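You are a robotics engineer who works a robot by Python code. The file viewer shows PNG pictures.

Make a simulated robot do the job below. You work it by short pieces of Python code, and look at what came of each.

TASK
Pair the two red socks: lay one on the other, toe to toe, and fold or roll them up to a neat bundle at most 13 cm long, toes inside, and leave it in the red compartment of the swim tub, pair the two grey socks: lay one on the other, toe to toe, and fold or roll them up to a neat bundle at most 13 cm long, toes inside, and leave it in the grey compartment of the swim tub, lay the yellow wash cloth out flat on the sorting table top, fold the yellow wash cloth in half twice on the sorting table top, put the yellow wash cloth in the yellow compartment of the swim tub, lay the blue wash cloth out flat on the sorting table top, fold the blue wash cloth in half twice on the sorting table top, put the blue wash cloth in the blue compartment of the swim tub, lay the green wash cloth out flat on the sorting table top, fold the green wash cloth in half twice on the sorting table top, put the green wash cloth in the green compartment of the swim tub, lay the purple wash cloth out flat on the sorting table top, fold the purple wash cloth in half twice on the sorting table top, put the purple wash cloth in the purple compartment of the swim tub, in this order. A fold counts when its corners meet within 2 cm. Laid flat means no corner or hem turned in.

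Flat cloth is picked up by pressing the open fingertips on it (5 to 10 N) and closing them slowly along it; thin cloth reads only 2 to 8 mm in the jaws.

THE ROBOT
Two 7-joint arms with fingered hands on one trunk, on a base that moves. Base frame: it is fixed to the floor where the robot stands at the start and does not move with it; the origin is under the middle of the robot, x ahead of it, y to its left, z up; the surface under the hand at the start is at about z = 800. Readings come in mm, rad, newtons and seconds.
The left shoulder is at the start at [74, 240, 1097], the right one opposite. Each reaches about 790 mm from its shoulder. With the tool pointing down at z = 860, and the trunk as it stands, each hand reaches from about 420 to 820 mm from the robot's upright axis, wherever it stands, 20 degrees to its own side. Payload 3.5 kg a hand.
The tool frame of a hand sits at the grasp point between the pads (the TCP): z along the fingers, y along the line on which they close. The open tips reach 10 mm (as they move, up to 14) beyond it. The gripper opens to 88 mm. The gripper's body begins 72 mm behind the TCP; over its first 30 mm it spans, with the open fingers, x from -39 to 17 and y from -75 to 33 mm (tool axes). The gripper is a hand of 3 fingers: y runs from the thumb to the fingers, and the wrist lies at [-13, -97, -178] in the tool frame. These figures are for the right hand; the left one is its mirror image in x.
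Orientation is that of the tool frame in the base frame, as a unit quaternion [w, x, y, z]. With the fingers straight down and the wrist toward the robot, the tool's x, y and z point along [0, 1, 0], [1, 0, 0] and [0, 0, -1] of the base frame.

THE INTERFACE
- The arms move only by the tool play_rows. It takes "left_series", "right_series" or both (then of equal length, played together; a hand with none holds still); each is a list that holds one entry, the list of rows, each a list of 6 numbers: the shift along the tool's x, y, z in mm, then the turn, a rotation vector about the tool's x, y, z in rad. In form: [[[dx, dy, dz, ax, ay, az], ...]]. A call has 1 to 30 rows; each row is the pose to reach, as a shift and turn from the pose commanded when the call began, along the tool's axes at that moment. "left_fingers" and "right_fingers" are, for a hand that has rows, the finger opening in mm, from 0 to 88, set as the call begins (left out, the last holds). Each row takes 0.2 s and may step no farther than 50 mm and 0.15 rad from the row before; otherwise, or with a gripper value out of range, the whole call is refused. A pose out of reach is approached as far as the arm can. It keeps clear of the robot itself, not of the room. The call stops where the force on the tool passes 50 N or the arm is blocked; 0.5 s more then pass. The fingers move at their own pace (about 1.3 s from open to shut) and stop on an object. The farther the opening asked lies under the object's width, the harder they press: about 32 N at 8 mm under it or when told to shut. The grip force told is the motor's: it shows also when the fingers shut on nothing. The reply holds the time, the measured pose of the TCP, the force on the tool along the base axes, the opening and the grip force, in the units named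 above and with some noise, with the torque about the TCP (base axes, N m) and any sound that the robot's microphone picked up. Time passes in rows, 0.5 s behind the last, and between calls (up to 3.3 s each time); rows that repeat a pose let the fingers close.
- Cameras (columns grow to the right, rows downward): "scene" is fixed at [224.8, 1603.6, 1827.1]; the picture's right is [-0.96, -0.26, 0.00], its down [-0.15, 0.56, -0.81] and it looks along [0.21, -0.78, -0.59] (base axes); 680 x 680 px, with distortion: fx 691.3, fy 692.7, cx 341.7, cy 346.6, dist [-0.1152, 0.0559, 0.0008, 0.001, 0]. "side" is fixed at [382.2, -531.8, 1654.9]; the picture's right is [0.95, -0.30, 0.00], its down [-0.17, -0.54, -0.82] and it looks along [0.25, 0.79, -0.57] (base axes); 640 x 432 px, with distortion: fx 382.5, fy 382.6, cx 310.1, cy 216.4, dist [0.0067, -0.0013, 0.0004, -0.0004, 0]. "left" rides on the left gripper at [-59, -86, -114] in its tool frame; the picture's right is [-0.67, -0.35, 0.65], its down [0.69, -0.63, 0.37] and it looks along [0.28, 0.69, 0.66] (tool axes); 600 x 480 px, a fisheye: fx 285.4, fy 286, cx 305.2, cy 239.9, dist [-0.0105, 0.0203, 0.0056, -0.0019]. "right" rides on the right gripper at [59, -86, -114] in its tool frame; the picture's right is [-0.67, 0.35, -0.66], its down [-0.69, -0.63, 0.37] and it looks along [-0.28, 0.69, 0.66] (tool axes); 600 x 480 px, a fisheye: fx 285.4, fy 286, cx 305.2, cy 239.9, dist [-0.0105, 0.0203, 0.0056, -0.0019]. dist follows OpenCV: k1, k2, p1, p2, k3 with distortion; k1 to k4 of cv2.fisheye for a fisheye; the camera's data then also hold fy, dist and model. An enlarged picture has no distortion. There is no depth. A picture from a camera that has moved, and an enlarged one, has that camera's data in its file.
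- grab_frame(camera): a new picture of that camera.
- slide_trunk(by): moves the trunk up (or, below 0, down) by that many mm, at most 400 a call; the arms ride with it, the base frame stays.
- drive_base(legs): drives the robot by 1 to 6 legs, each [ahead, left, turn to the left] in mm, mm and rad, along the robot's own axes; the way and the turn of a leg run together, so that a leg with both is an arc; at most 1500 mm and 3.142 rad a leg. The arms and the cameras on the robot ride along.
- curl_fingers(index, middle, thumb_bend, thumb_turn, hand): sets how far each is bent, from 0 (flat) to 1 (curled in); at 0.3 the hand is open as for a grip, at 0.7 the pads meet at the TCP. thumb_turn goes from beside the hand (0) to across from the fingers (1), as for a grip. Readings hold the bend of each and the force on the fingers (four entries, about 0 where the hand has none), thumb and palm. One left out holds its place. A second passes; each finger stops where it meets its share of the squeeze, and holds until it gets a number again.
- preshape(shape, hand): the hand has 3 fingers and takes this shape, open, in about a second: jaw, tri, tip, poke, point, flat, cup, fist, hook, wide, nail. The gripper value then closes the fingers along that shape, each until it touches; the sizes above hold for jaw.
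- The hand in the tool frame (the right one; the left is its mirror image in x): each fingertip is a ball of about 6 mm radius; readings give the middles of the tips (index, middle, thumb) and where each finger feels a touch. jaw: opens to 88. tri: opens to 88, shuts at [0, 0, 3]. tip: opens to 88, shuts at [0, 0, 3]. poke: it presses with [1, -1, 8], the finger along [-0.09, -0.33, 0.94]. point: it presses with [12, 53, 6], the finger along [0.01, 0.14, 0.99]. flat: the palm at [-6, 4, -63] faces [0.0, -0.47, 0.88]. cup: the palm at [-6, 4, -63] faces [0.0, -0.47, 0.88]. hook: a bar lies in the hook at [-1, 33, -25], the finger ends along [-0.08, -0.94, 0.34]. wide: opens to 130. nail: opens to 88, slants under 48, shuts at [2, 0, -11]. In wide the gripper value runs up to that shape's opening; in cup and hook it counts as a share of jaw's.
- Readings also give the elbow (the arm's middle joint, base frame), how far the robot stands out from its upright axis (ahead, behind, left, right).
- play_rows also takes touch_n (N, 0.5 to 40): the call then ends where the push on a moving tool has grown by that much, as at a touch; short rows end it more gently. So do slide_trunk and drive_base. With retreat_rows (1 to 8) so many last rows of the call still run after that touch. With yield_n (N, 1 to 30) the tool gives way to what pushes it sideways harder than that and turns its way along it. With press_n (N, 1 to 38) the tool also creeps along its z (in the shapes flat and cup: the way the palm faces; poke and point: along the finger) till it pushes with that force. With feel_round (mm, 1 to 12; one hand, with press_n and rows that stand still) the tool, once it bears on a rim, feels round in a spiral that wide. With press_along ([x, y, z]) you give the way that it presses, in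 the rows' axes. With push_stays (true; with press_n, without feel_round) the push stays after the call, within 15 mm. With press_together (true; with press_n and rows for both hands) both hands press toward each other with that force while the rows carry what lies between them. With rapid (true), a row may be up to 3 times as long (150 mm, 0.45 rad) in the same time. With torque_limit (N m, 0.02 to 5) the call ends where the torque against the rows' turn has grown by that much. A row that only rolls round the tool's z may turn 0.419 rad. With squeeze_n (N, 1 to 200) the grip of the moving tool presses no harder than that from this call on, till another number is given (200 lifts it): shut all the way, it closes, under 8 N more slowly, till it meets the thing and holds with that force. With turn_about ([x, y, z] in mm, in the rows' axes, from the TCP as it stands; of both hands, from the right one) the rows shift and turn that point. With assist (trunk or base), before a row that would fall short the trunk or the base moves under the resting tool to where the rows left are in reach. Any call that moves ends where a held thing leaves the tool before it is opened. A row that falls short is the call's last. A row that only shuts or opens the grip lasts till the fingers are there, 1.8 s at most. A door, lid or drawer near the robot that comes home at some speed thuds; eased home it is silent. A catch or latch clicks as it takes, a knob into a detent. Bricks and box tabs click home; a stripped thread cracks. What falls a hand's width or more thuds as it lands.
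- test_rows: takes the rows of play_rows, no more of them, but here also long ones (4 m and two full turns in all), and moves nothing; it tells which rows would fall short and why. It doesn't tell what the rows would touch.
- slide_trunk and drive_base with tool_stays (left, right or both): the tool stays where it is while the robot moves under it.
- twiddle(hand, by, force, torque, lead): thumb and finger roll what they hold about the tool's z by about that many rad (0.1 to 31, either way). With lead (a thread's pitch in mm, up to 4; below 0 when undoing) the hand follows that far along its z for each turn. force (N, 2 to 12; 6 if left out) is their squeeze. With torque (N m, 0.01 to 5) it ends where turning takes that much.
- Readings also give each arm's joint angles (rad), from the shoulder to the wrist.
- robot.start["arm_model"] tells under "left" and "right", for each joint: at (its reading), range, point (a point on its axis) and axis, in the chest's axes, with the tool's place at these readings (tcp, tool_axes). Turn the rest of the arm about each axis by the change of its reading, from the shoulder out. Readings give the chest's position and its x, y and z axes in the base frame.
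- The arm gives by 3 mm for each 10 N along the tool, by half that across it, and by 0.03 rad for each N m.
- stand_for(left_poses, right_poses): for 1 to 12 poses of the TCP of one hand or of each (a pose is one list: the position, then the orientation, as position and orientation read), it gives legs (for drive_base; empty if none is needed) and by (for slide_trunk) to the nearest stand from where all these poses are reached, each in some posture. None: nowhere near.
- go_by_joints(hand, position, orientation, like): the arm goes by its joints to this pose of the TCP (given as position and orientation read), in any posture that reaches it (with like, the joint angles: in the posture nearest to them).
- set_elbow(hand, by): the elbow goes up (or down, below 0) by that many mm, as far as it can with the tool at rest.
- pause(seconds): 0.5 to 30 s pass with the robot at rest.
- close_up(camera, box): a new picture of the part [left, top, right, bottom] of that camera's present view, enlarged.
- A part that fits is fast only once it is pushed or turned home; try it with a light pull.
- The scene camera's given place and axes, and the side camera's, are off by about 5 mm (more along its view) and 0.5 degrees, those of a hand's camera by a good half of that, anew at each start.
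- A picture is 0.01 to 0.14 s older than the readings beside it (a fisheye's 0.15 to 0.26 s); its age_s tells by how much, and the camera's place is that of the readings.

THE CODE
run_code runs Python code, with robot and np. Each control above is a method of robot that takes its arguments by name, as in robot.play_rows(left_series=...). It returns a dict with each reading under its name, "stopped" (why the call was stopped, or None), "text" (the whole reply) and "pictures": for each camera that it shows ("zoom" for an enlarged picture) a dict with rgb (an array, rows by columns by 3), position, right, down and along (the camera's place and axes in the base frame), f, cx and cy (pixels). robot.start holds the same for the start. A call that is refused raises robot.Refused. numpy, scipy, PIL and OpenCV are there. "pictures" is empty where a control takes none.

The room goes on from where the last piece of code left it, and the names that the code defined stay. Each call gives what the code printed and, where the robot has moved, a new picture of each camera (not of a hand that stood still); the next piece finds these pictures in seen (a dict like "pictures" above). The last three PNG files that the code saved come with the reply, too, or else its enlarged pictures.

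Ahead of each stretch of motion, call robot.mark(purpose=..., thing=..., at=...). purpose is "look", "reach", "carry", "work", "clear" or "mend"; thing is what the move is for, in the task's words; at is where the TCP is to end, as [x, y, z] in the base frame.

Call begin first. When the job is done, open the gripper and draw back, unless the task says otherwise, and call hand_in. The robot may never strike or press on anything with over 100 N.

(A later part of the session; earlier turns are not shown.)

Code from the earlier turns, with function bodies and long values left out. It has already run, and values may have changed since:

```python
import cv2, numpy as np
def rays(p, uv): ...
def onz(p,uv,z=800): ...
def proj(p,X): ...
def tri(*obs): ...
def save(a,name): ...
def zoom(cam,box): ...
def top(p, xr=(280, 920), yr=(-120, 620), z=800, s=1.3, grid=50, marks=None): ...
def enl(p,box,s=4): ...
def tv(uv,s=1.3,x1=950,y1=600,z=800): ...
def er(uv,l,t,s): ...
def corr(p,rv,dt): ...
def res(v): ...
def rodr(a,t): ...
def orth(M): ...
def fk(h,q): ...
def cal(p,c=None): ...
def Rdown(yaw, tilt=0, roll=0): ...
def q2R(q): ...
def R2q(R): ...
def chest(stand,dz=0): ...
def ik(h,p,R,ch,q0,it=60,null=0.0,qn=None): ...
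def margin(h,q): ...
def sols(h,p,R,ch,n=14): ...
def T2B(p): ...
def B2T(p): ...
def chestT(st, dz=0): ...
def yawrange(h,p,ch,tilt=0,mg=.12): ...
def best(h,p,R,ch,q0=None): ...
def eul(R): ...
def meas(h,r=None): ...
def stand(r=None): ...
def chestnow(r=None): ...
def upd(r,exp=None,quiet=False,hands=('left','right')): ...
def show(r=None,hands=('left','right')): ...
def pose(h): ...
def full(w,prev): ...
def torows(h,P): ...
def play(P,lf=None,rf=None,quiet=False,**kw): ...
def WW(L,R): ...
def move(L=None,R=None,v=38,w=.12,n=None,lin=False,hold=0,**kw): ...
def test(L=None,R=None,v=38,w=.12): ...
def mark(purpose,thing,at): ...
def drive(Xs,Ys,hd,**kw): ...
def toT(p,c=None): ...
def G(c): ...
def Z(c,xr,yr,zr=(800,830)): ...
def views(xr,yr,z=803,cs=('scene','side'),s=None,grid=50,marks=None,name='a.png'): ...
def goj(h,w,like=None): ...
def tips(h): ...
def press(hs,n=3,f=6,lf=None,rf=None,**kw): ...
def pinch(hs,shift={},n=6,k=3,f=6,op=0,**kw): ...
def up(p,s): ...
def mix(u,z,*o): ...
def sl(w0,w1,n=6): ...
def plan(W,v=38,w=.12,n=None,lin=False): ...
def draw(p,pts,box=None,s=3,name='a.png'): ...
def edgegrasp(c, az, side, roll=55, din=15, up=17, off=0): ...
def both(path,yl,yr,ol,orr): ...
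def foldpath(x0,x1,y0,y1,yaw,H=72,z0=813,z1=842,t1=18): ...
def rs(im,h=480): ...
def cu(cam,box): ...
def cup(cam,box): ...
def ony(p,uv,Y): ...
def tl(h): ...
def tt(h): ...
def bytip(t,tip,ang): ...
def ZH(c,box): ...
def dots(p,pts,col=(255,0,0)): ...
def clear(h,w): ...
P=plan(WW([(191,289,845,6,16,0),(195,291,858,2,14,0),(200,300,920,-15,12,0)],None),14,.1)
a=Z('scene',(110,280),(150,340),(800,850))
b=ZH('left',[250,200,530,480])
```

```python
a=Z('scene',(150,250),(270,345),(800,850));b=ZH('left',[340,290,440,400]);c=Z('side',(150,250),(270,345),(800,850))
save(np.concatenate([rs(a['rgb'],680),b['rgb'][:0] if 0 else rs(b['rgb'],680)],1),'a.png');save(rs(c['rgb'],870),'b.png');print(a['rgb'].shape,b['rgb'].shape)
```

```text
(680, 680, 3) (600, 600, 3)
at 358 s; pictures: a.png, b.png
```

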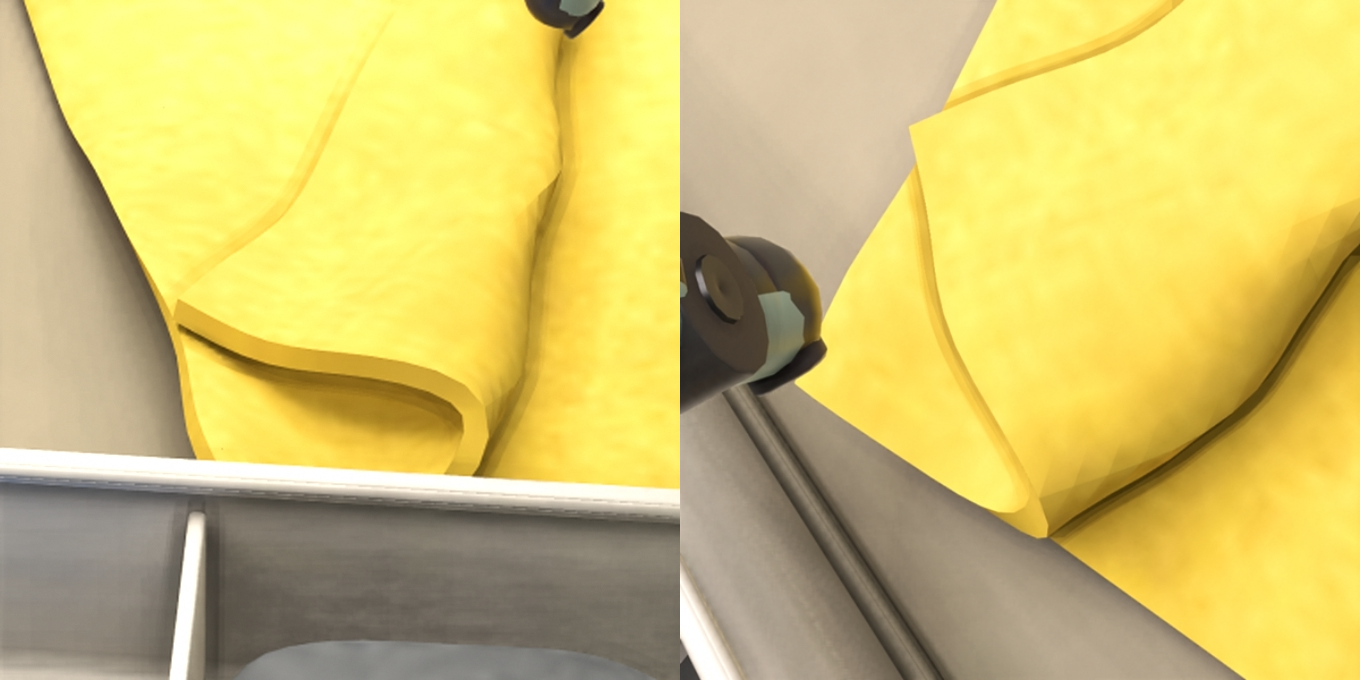

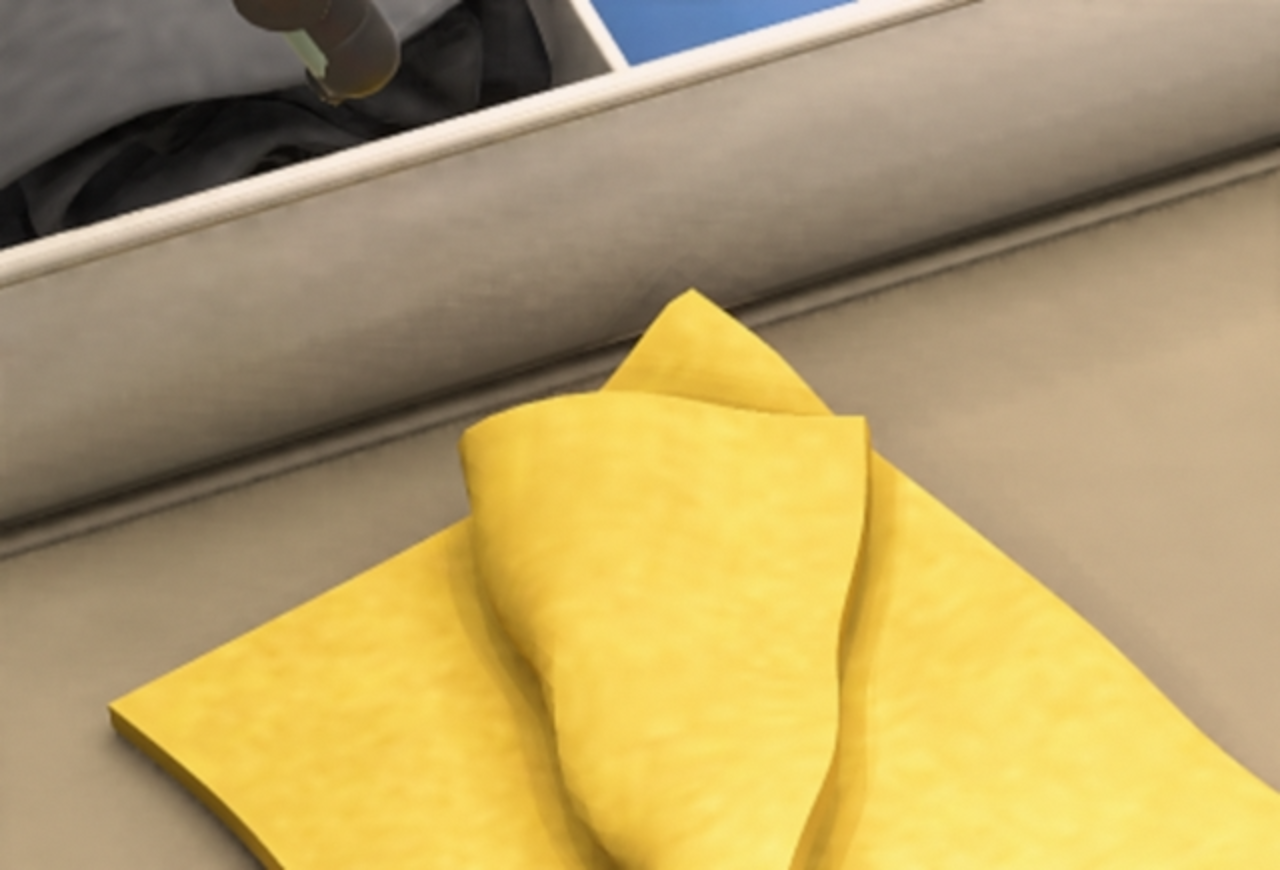

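```python
k=600/680
print('c3',tri((a,(178,300)),(b,((909-680)*k,127*k)),(c,(864/2,417/2))))
print('apex',tri((a,(470,388)),(c,(466/2,432/2))))
print('top',tri((a,(390,360)),(c,(590/2,391/2))))
print('top2',tri((a,(280,345)),(c,(750/2,410/2))))
print('crease end',tri((b,((797-680)*k,382*k)),(c,(693/2,290/2))))
print('c4',onz(c,(111/2,708/2),804.5))
```

```text
c3 (array([230.4, 300. , 824.2]), [0.5, 0.8, 0.7])
apex (array([176.6, 320.3, 827. ]), [1.5, 1.5])
top (array([193. , 317.1, 829.9]), [0.9, 0.9])
top2 (array([213.6, 308.4, 824.1]), [2.0, 2.0])
crease end (array([219.1, 345.3, 821.1]), [0.4, 0.4])
c4 [114.3 310.4 804.5]
at 358 s; pictures: none, as the robot has not moved
```

```python
tL=tt('left')[2];print(tL)
aL=(-5,10,-35)
pre=[bytip(tL,p,a_) for p,a_ in[((188,318,868),(-8,11,-22)),((194,327,830),aL)]]
print(clear('left',pre[-1]))
mark('mend','yellow wash cloth',pre[-1][:3])
move(L=pre,v=20)
print(tips('left'))
a=ZH('left',[280,270,440,430]);t=tips('left')[2];save(dots(a,[t,(192,319,820),(188,303,819),(193,317,830)]),'a.png')
```

```text
[  0.1 -37.    1.7]
('body low', array([156.6, 404.7, 860.9]), 'wrist', array([120.9, 447.5, 957.3]), 'cam', array([125.2, 351. , 948.2]))
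t 359.7 stopped: None
  L [227.6 325.7 837.9] [ -5.2   9.7 -34.7] F [ 0.   0.  -0.8] open 58.0 grip 0.0 q [ 1.2  1.4 -1.5  2.   0.1 -0.2  2.2]
  > left joints allow a turn about the tool's z of: [6.283, -2.443]
[[262.5 316.5 844.6]
 [264.7 329.8 835.4]
 [191.4 328.1 830.2]]
at 360 s; pictures: scene, left, side, a.png
```

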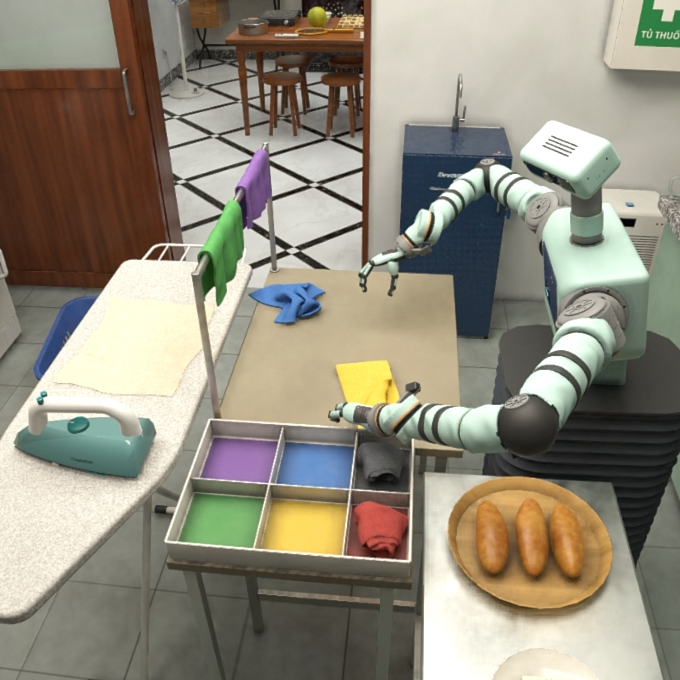

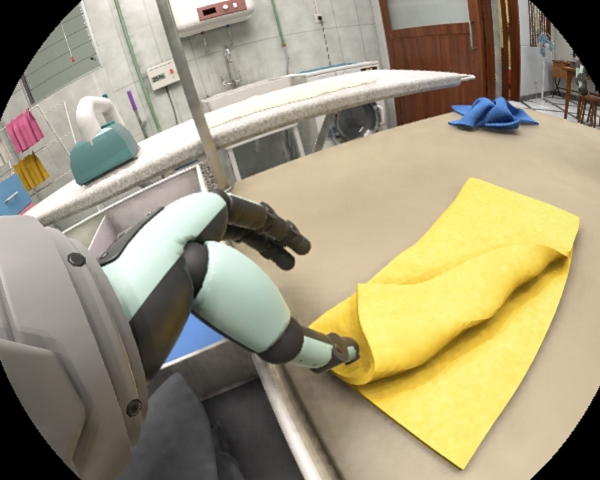

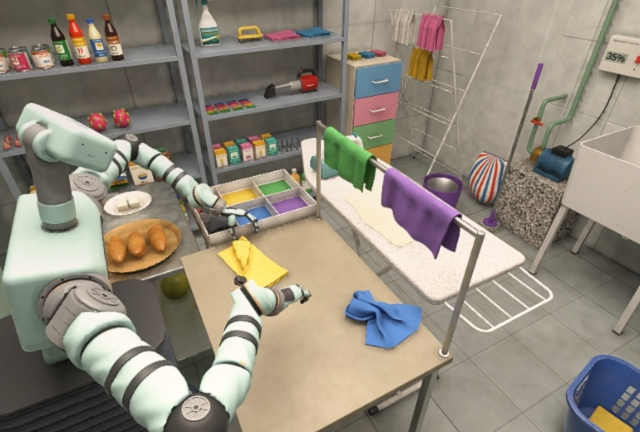

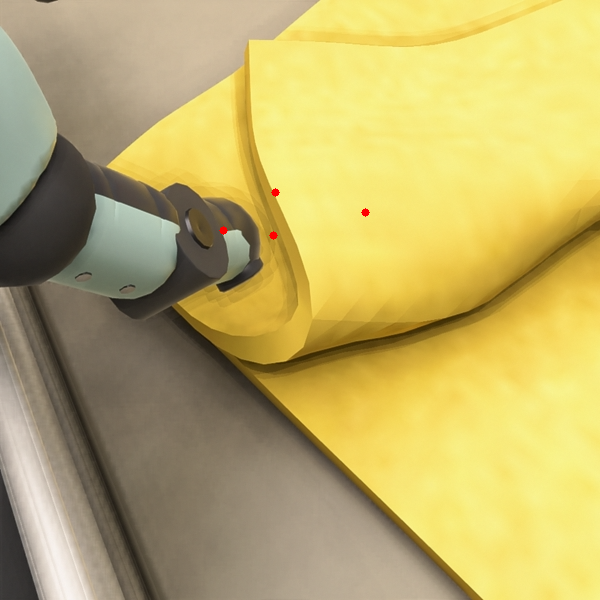

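```python
sw=[bytip(tL,p,(-5,10,r_)) for p,r_ in[((193,323,821),-35),((191,311,819),-41),((188,302,828),-48),((182,295,838),-50)]]
move(L=sw,v=7,w=.06)
print(tips('left'))
```

```text
t 362.0 stopped: None
  L [220.  293.4 844.8] [ -4.8  10.1 -49.7] F [ 0.   0.1 -0.4] open 58.0 grip 0.1 q [ 0.9  1.4 -1.1  1.9 -0.  -0.   2.3]
  > left joints allow a turn about the tool's z of: [6.283, -2.443]
[[254.7 284.8 853.3]
 [257.1 295.3 841. ]
 [183.8 295.2 837.2]]
at 362 s; pictures: scene, left, side
```

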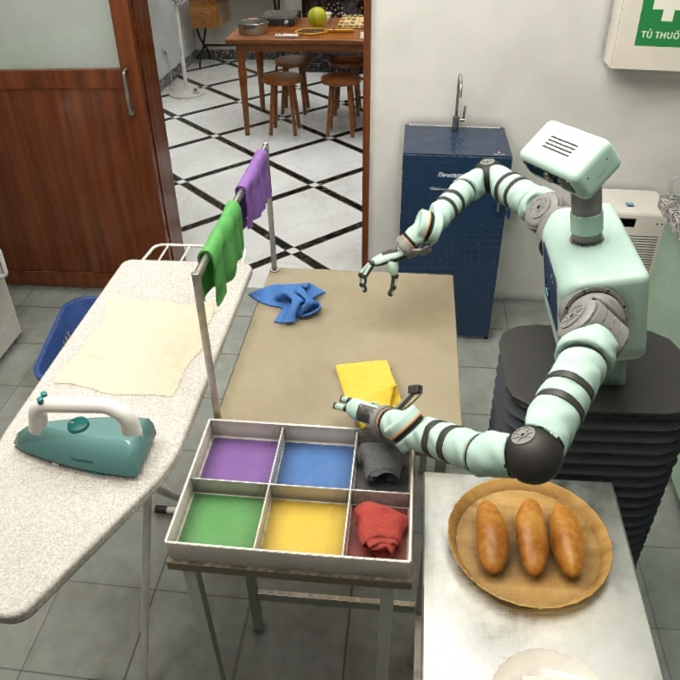

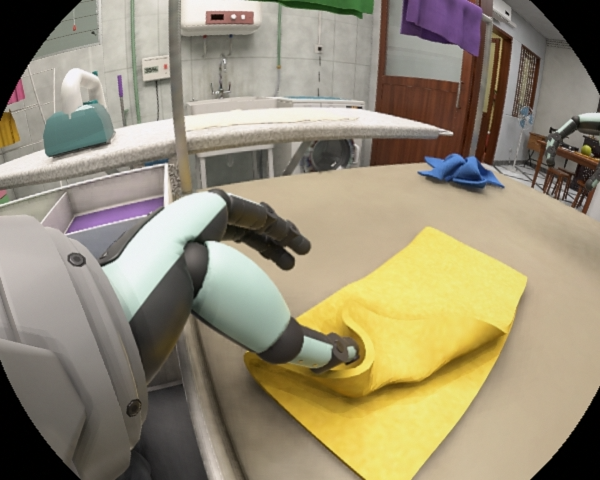

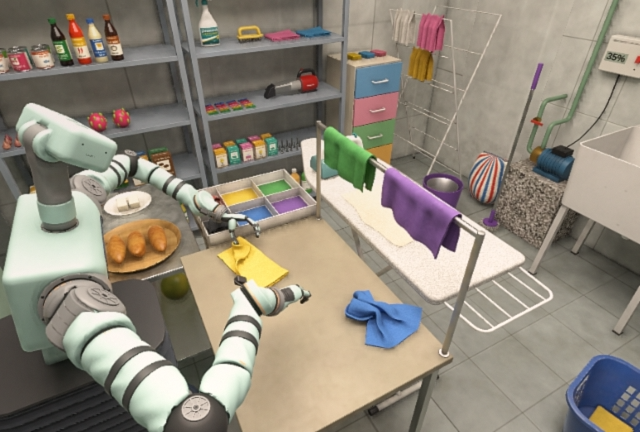

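```python
a=ZH('left',[230,250,450,470]);c=Z('side',(120,260),(200,345),(800,860));b=ZH('right',[0,90,120,210])
save(np.concatenate([a['rgb'],b['rgb']],1),'a.png');save(rs(c['rgb'],700),'b.png')
```

```text
at 362 s; pictures: a.png, b.png
```

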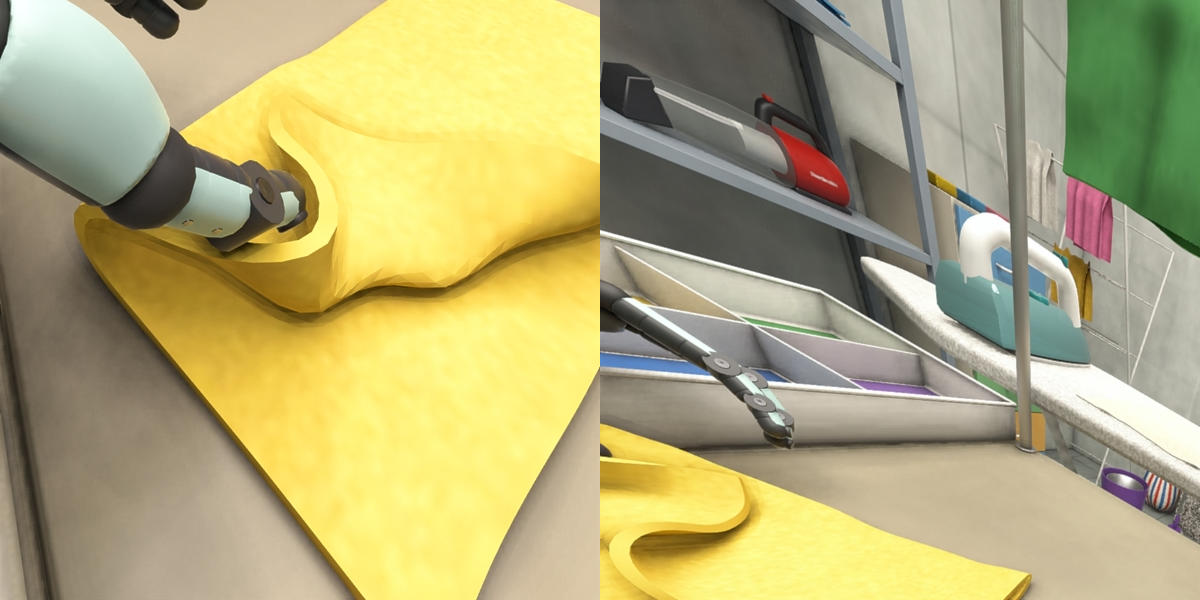

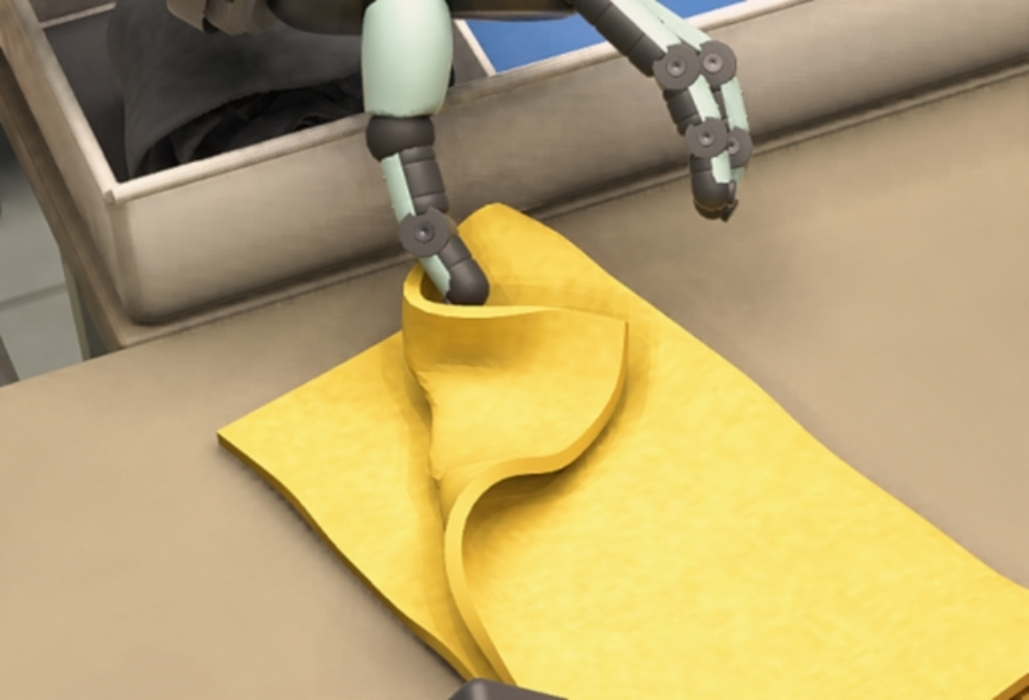

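```python
sw=[bytip(tL,p,a_) for p,a_ in[((178,290,828),(-8,10,-50)),((168,277,828),(-12,10,-50)),((154,268,830),(-16,10,-50)),((140,264,829),(-18,10,-50))]]
move(L=sw,v=9,w=.06)
print(tips('left'))
c=Z('side',(100,300),(70,345),(800,860));save(rs(c['rgb'],700),'b.png')
```

```text
t 364.1 stopped: None
  L [176.1 252.4 836.3] [-17.9   9.7 -49.8] F [-0.5 -1.4  0.4] open 58.0 grip 0.1 q [ 1.   1.3 -1.3  2.  -0.1  0.1  2.2]
  > left joints allow a turn about the tool's z of: [6.283, -1.222]
[[207.9 236.1 844.5]
 [212.6 245.8 832.2]
 [141.2 262.4 828.9]]
at 364 s; pictures: scene, left, side, b.png
```

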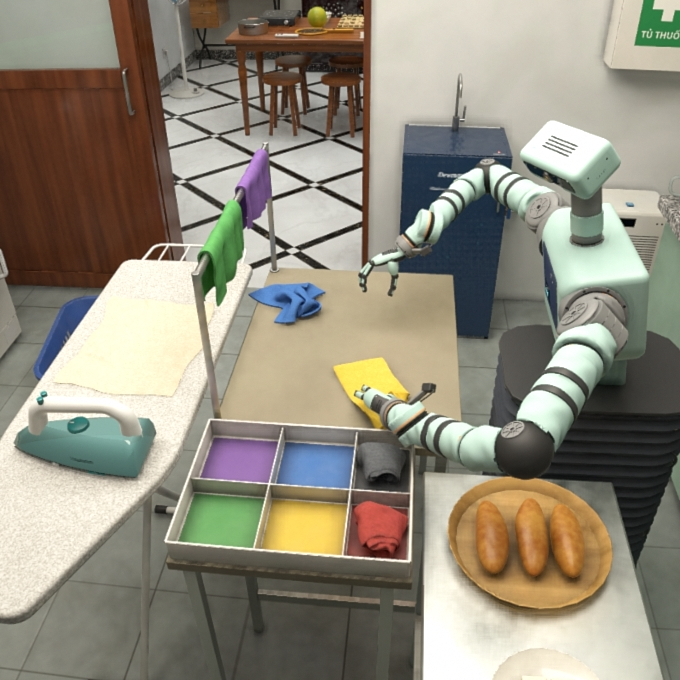

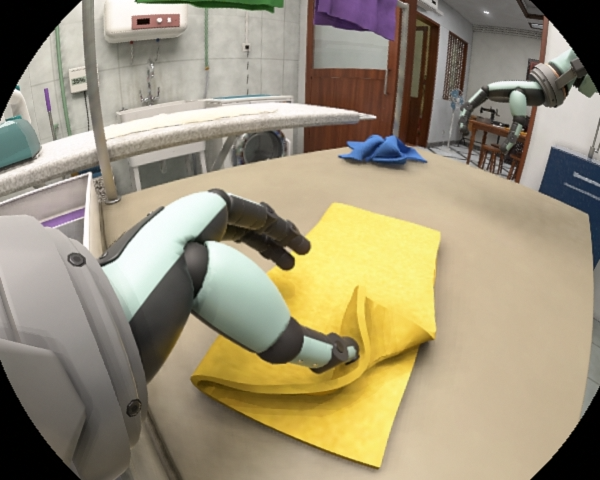

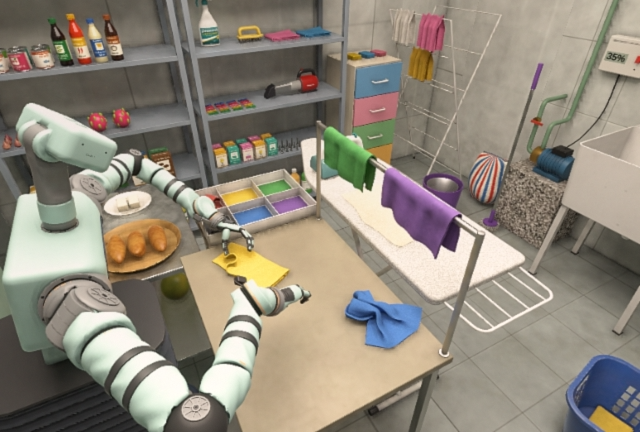

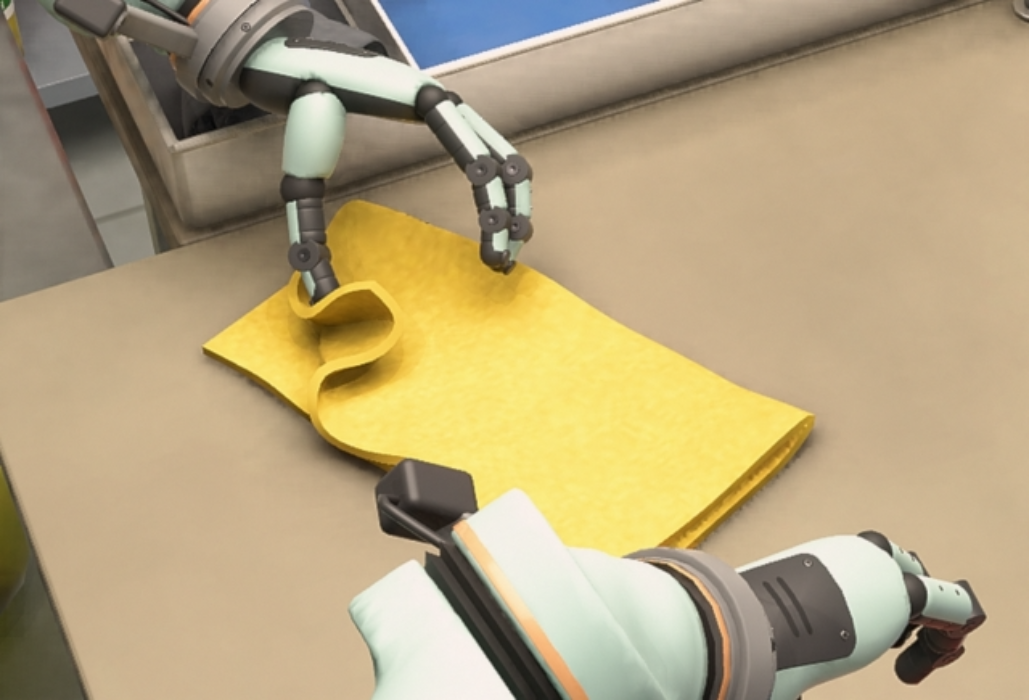

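```python
a=ZH('left',[280,250,460,430]);c=Z('side',(100,220),(180,330),(800,860))
save(a['rgb'],'a.png');save(rs(c['rgb'],870),'b.png')
ps=views((70,330),(20,350),z=808,cs=('scene','side','left','right'),name='c.png')
```

```text
scale 2.303030303030303
at 364 s; pictures: a.png, b.png, c.png
```

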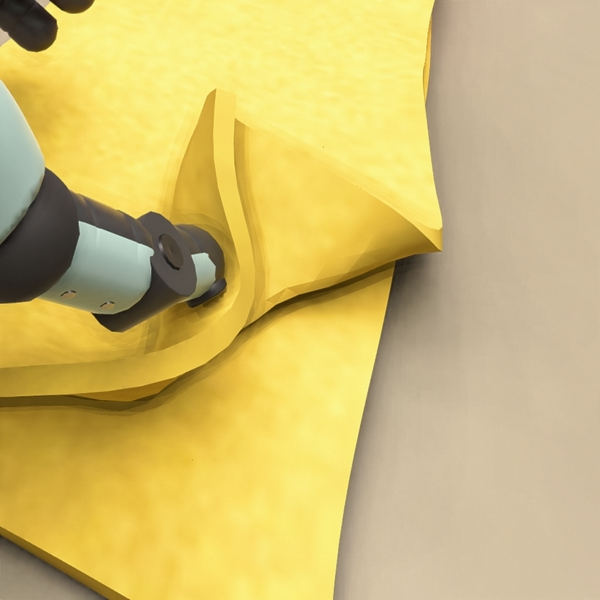

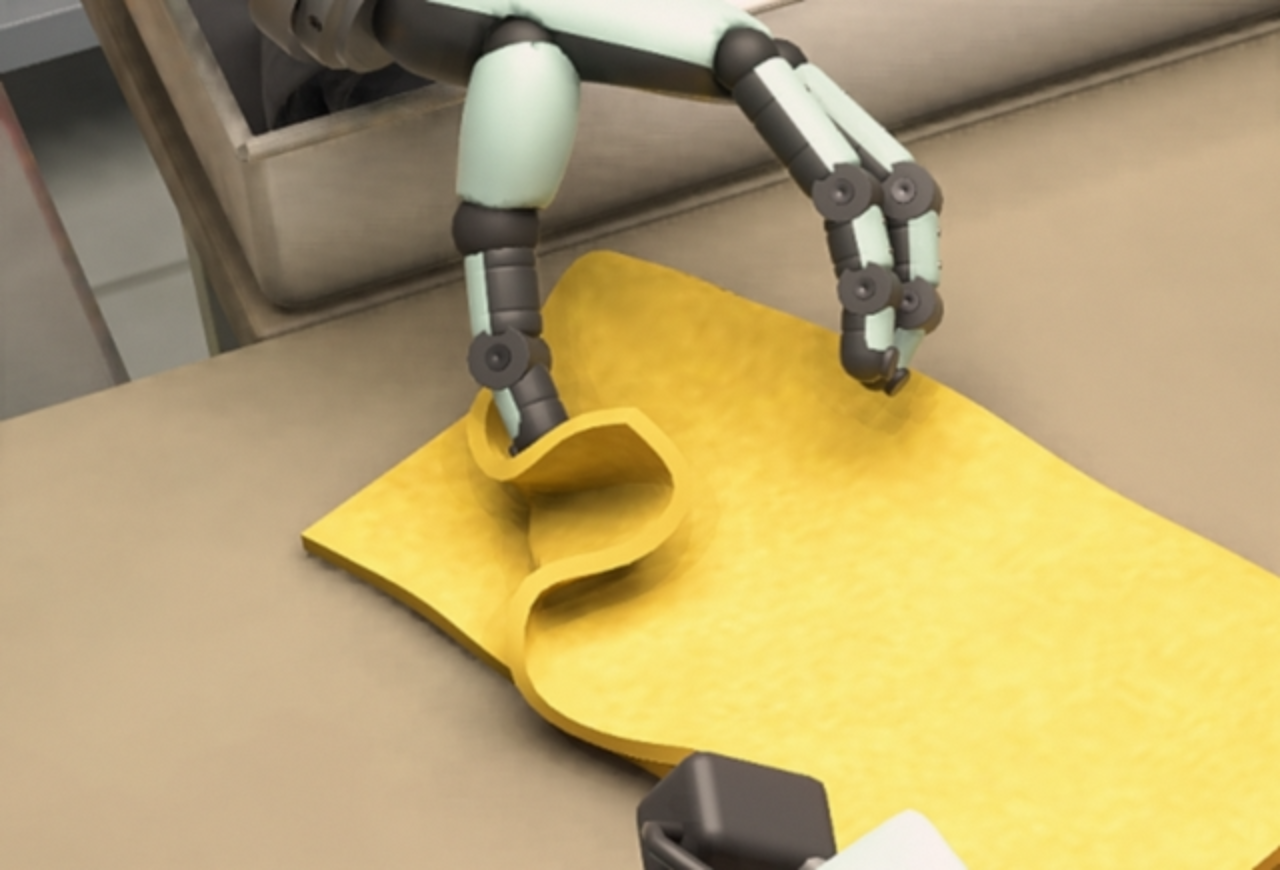

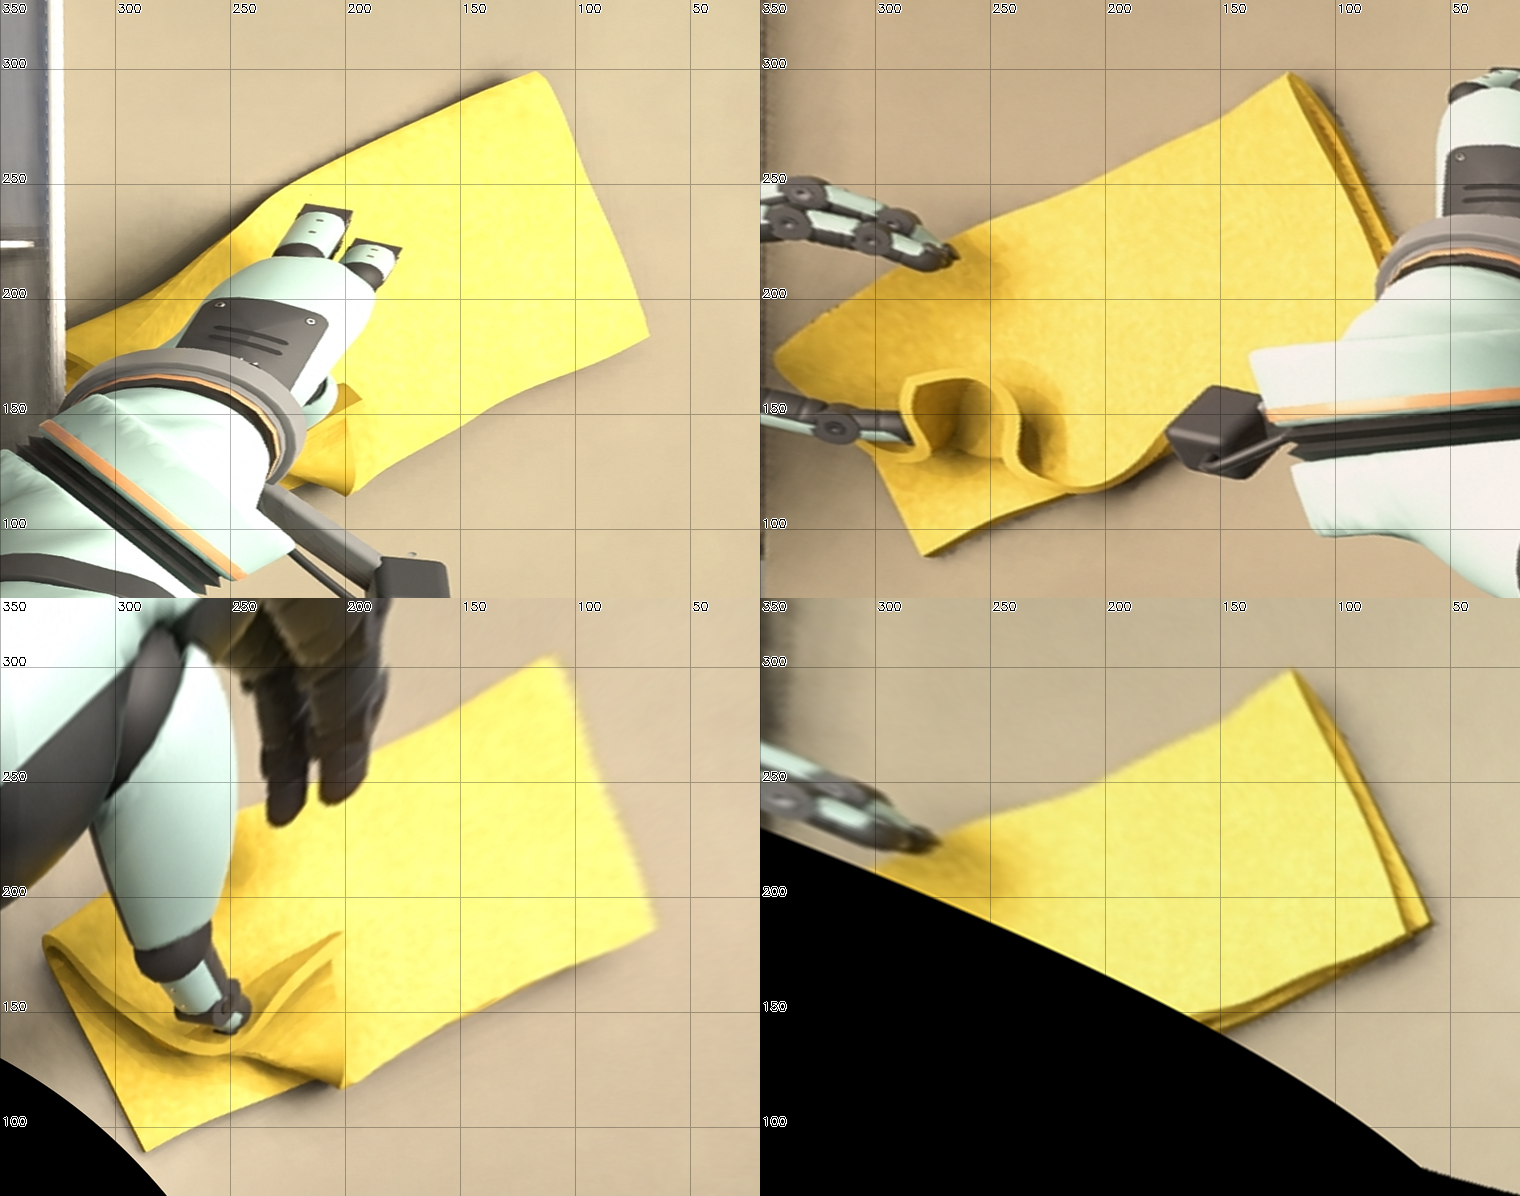

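```python
print(tri((a,(224,90)),(c,(632/2,412/2))))
sw=[bytip(tL,p,a_) for p,a_ in[((140,270,840),(-18,10,-48)),((134,276,868),(-22,10,-32))]]+[(158,256,890,-28,10,-10)]
move(L=sw,v=16,w=.1)
ps=views((70,330),(20,350),z=808,cs=('scene','side','left','right'),name='c.png')
a=ZH('left',[280,250,500,470]);c=Z('side',(80,220),(180,330),(800,860))
save(np.concatenate([a['rgb'],rs(c['rgb'],600)],1),'a.png')
```

```text
(array([155.2, 238.6, 846.6]), [0.2, 0.2])
t 366.6 stopped: None
  L [157.1 256.3 891. ] [-28.    9.6  -9.9] F [-0.6  0.5 -0.9] open 58.0 grip 0.1 q [ 2.2  1.3 -2.3  2.4  0.3 -0.6  2.2]
  > left joints allow a turn about the tool's z of: [5.585, -1.047]
scale 2.303030303030303
at 367 s; pictures: scene, left, side, c.png, a.png
```

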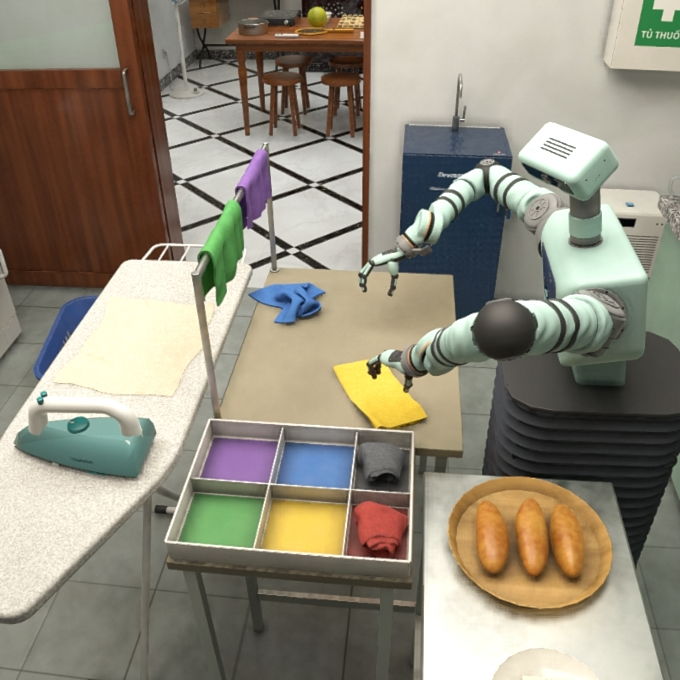

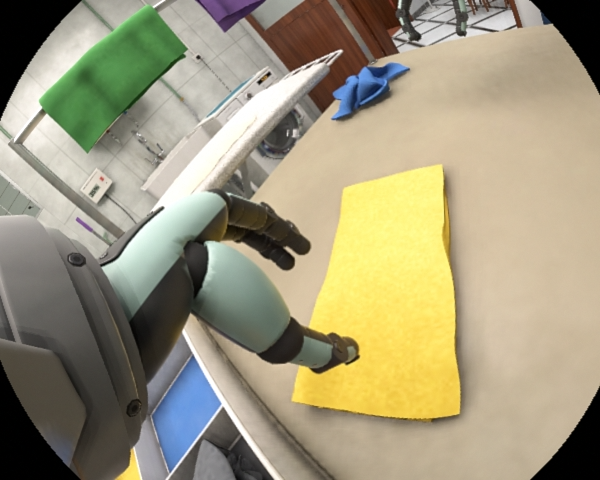

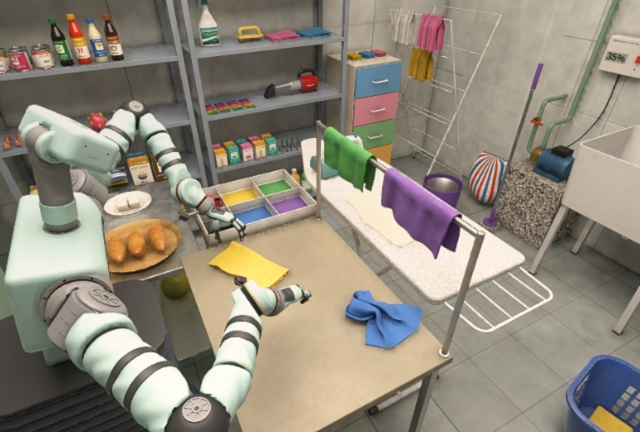

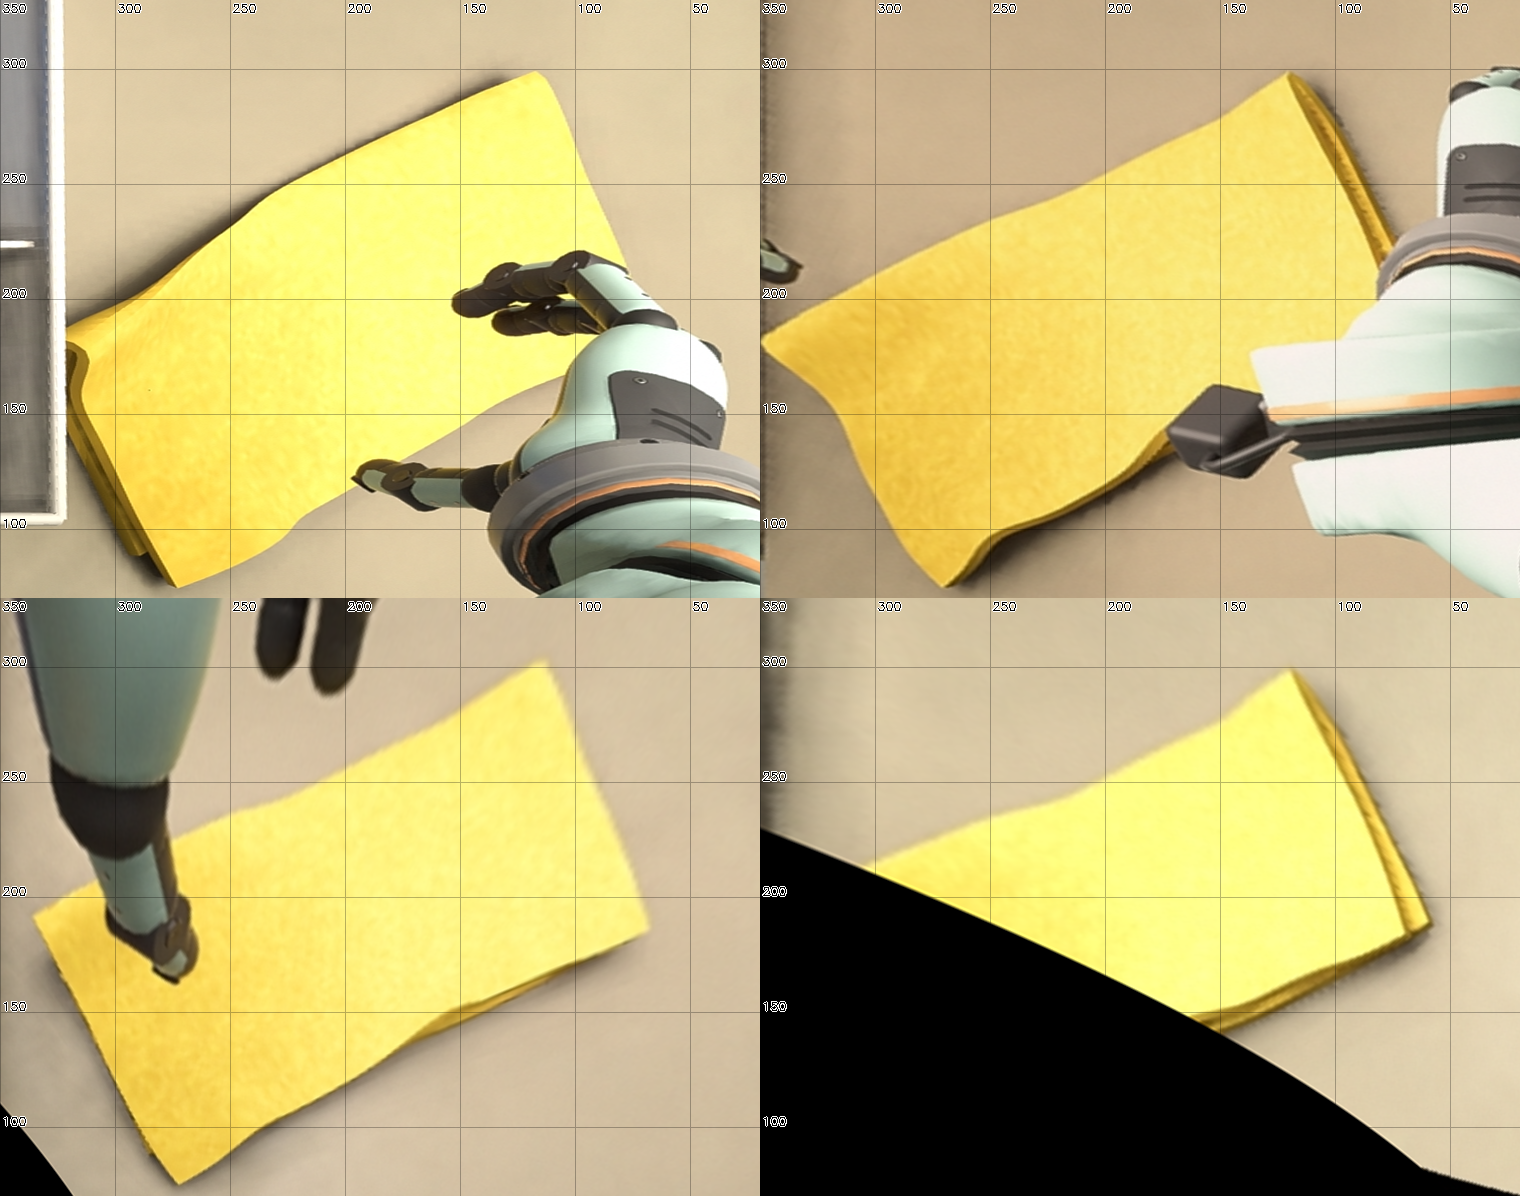

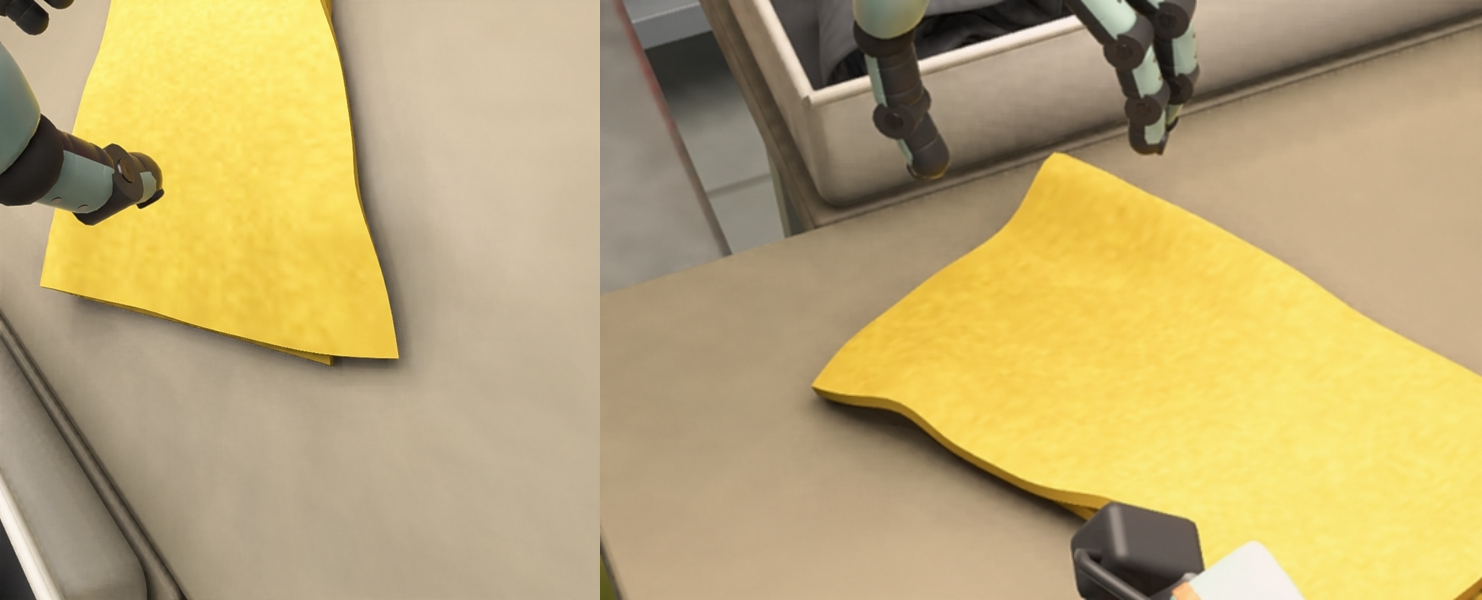

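```python
class Fr:
    def __init__(s,o,hd): s.o=np.array(o,float);s.hd=hd;a=np.radians(hd);s.v=np.array([np.cos(a),np.sin(a)]);s.u=np.array([-np.sin(a),np.cos(a)])
    def w(s,v,u,z,yaw=0,tilt=0,roll=0): p=s.o+v*s.v+u*s.u;return (p[0],p[1],z,s.hd+yaw,tilt,roll)
    def inv(s,p): d=np.array(p[:2],float)-s.o;return np.array([d@s.v,d@s.u])
S=Fr((243.5,88.5),26.5)
L=[(190,340,925,-40,12,-5),(230,430,945,-50,14,0),(250,470,950,-55,15,0)]
R=[(200,40,905,8,6,15),(165,220,885,20,2,4),S.w(-2,225,838)]
arc=[S.w(v,u,z,0,0,r_) for v,u,z,r_ in((-2,223,839,6),(0,208,868,16),(2,176,892,30),(5,135,897,44),(7,96,884,56),(9,72,863,65))]
test(L=L,R=R);test(R=R+[S.w(-2,225,817)]+arc+[S.w(9,52,864,0,0,83)]);print(np.array(R))
```

```text
13 rows: every row is in reach
left fingertips at the last pose, as now bent (base frame): [[501.0, 670.0, 957.0], [512.0, 680.0, 957.0], [455.0, 724.0, 940.0]]
right fingertips at the last pose, as now bent (base frame): [[428.0, 522.0, 833.0], [437.0, 511.0, 833.0], [379.0, 480.0, 834.0]]
25 rows: right hand would fall short: row 12 (row 12: the arm would meet the other arm; short by 27.0 mm and 0.0 rad; another posture of the arm reaches the last pose; with assist the robot looks for a place from which the rows are in reach)
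right fingertips at the last pose, as now bent (base frame): [[540.0, 388.0, 867.0], [541.0, 386.0, 853.0], [488.0, 348.0, 862.0]]
[[200.   40.  905.    8.    6.   15. ]
 [165.  220.  885.   20.    2.    4. ]
 [141.3 289.  838.   26.5   0.    0. ]]
at 367 s; pictures: scene, side
```

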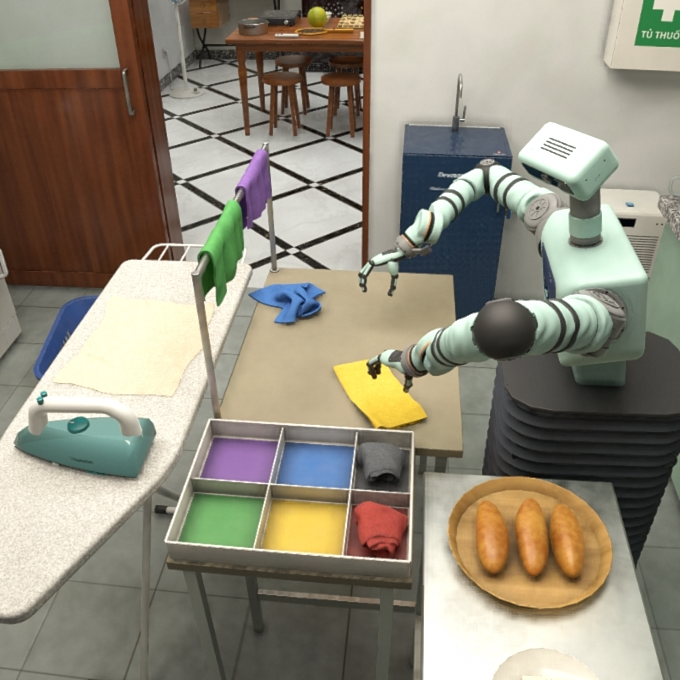

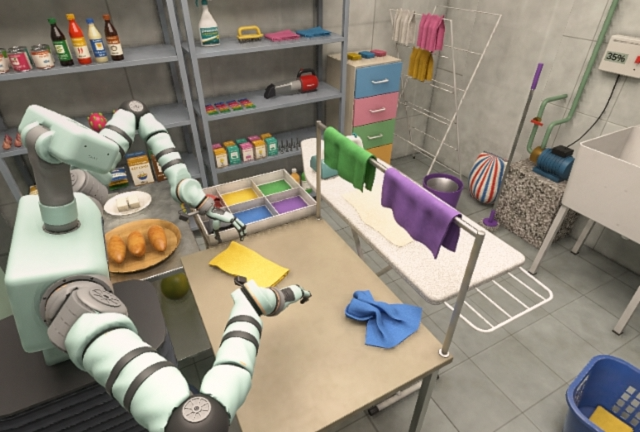

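```python
mark('reach','yellow wash cloth',R[-1][:3])
L=[(190,350,925,-40,12,-5),(225,450,945,-50,14,0),(235,500,945,-55,15,0)]
R[-1]=S.w(-2,225,834)
move(L=L,R=R,rf=52,lf=76)
ps=views((60,330),(30,350),z=808,cs=('scene','side','left','right'),marks=list(tips('right')))
```

```text
t 372.2 stopped: None
  L [234.6 500.3 944.8] [-54.8  14.9  -0.3] F [-0.3 -0.2 -0.1] open 73.7 grip 0.0 q [ 0.5  1.3 -0.   1.6  2.4 -1.4 -0.4]
  R [141.5 288.7 832.4] [26.5  0.2  0.2] F [-0.2 -0.4  0.4] open 51.6 grip 0.1 q [ 1.5  0.2 -1.3  1.6  1.1 -1.7  1.9]
  > left joints allow a turn about the tool's z of: [0.873, -2.443] | right joints allow a turn about the tool's z of: [1.047, -2.269]
scale 2.375
at 372 s; pictures: scene, right, left, side, a.png
```

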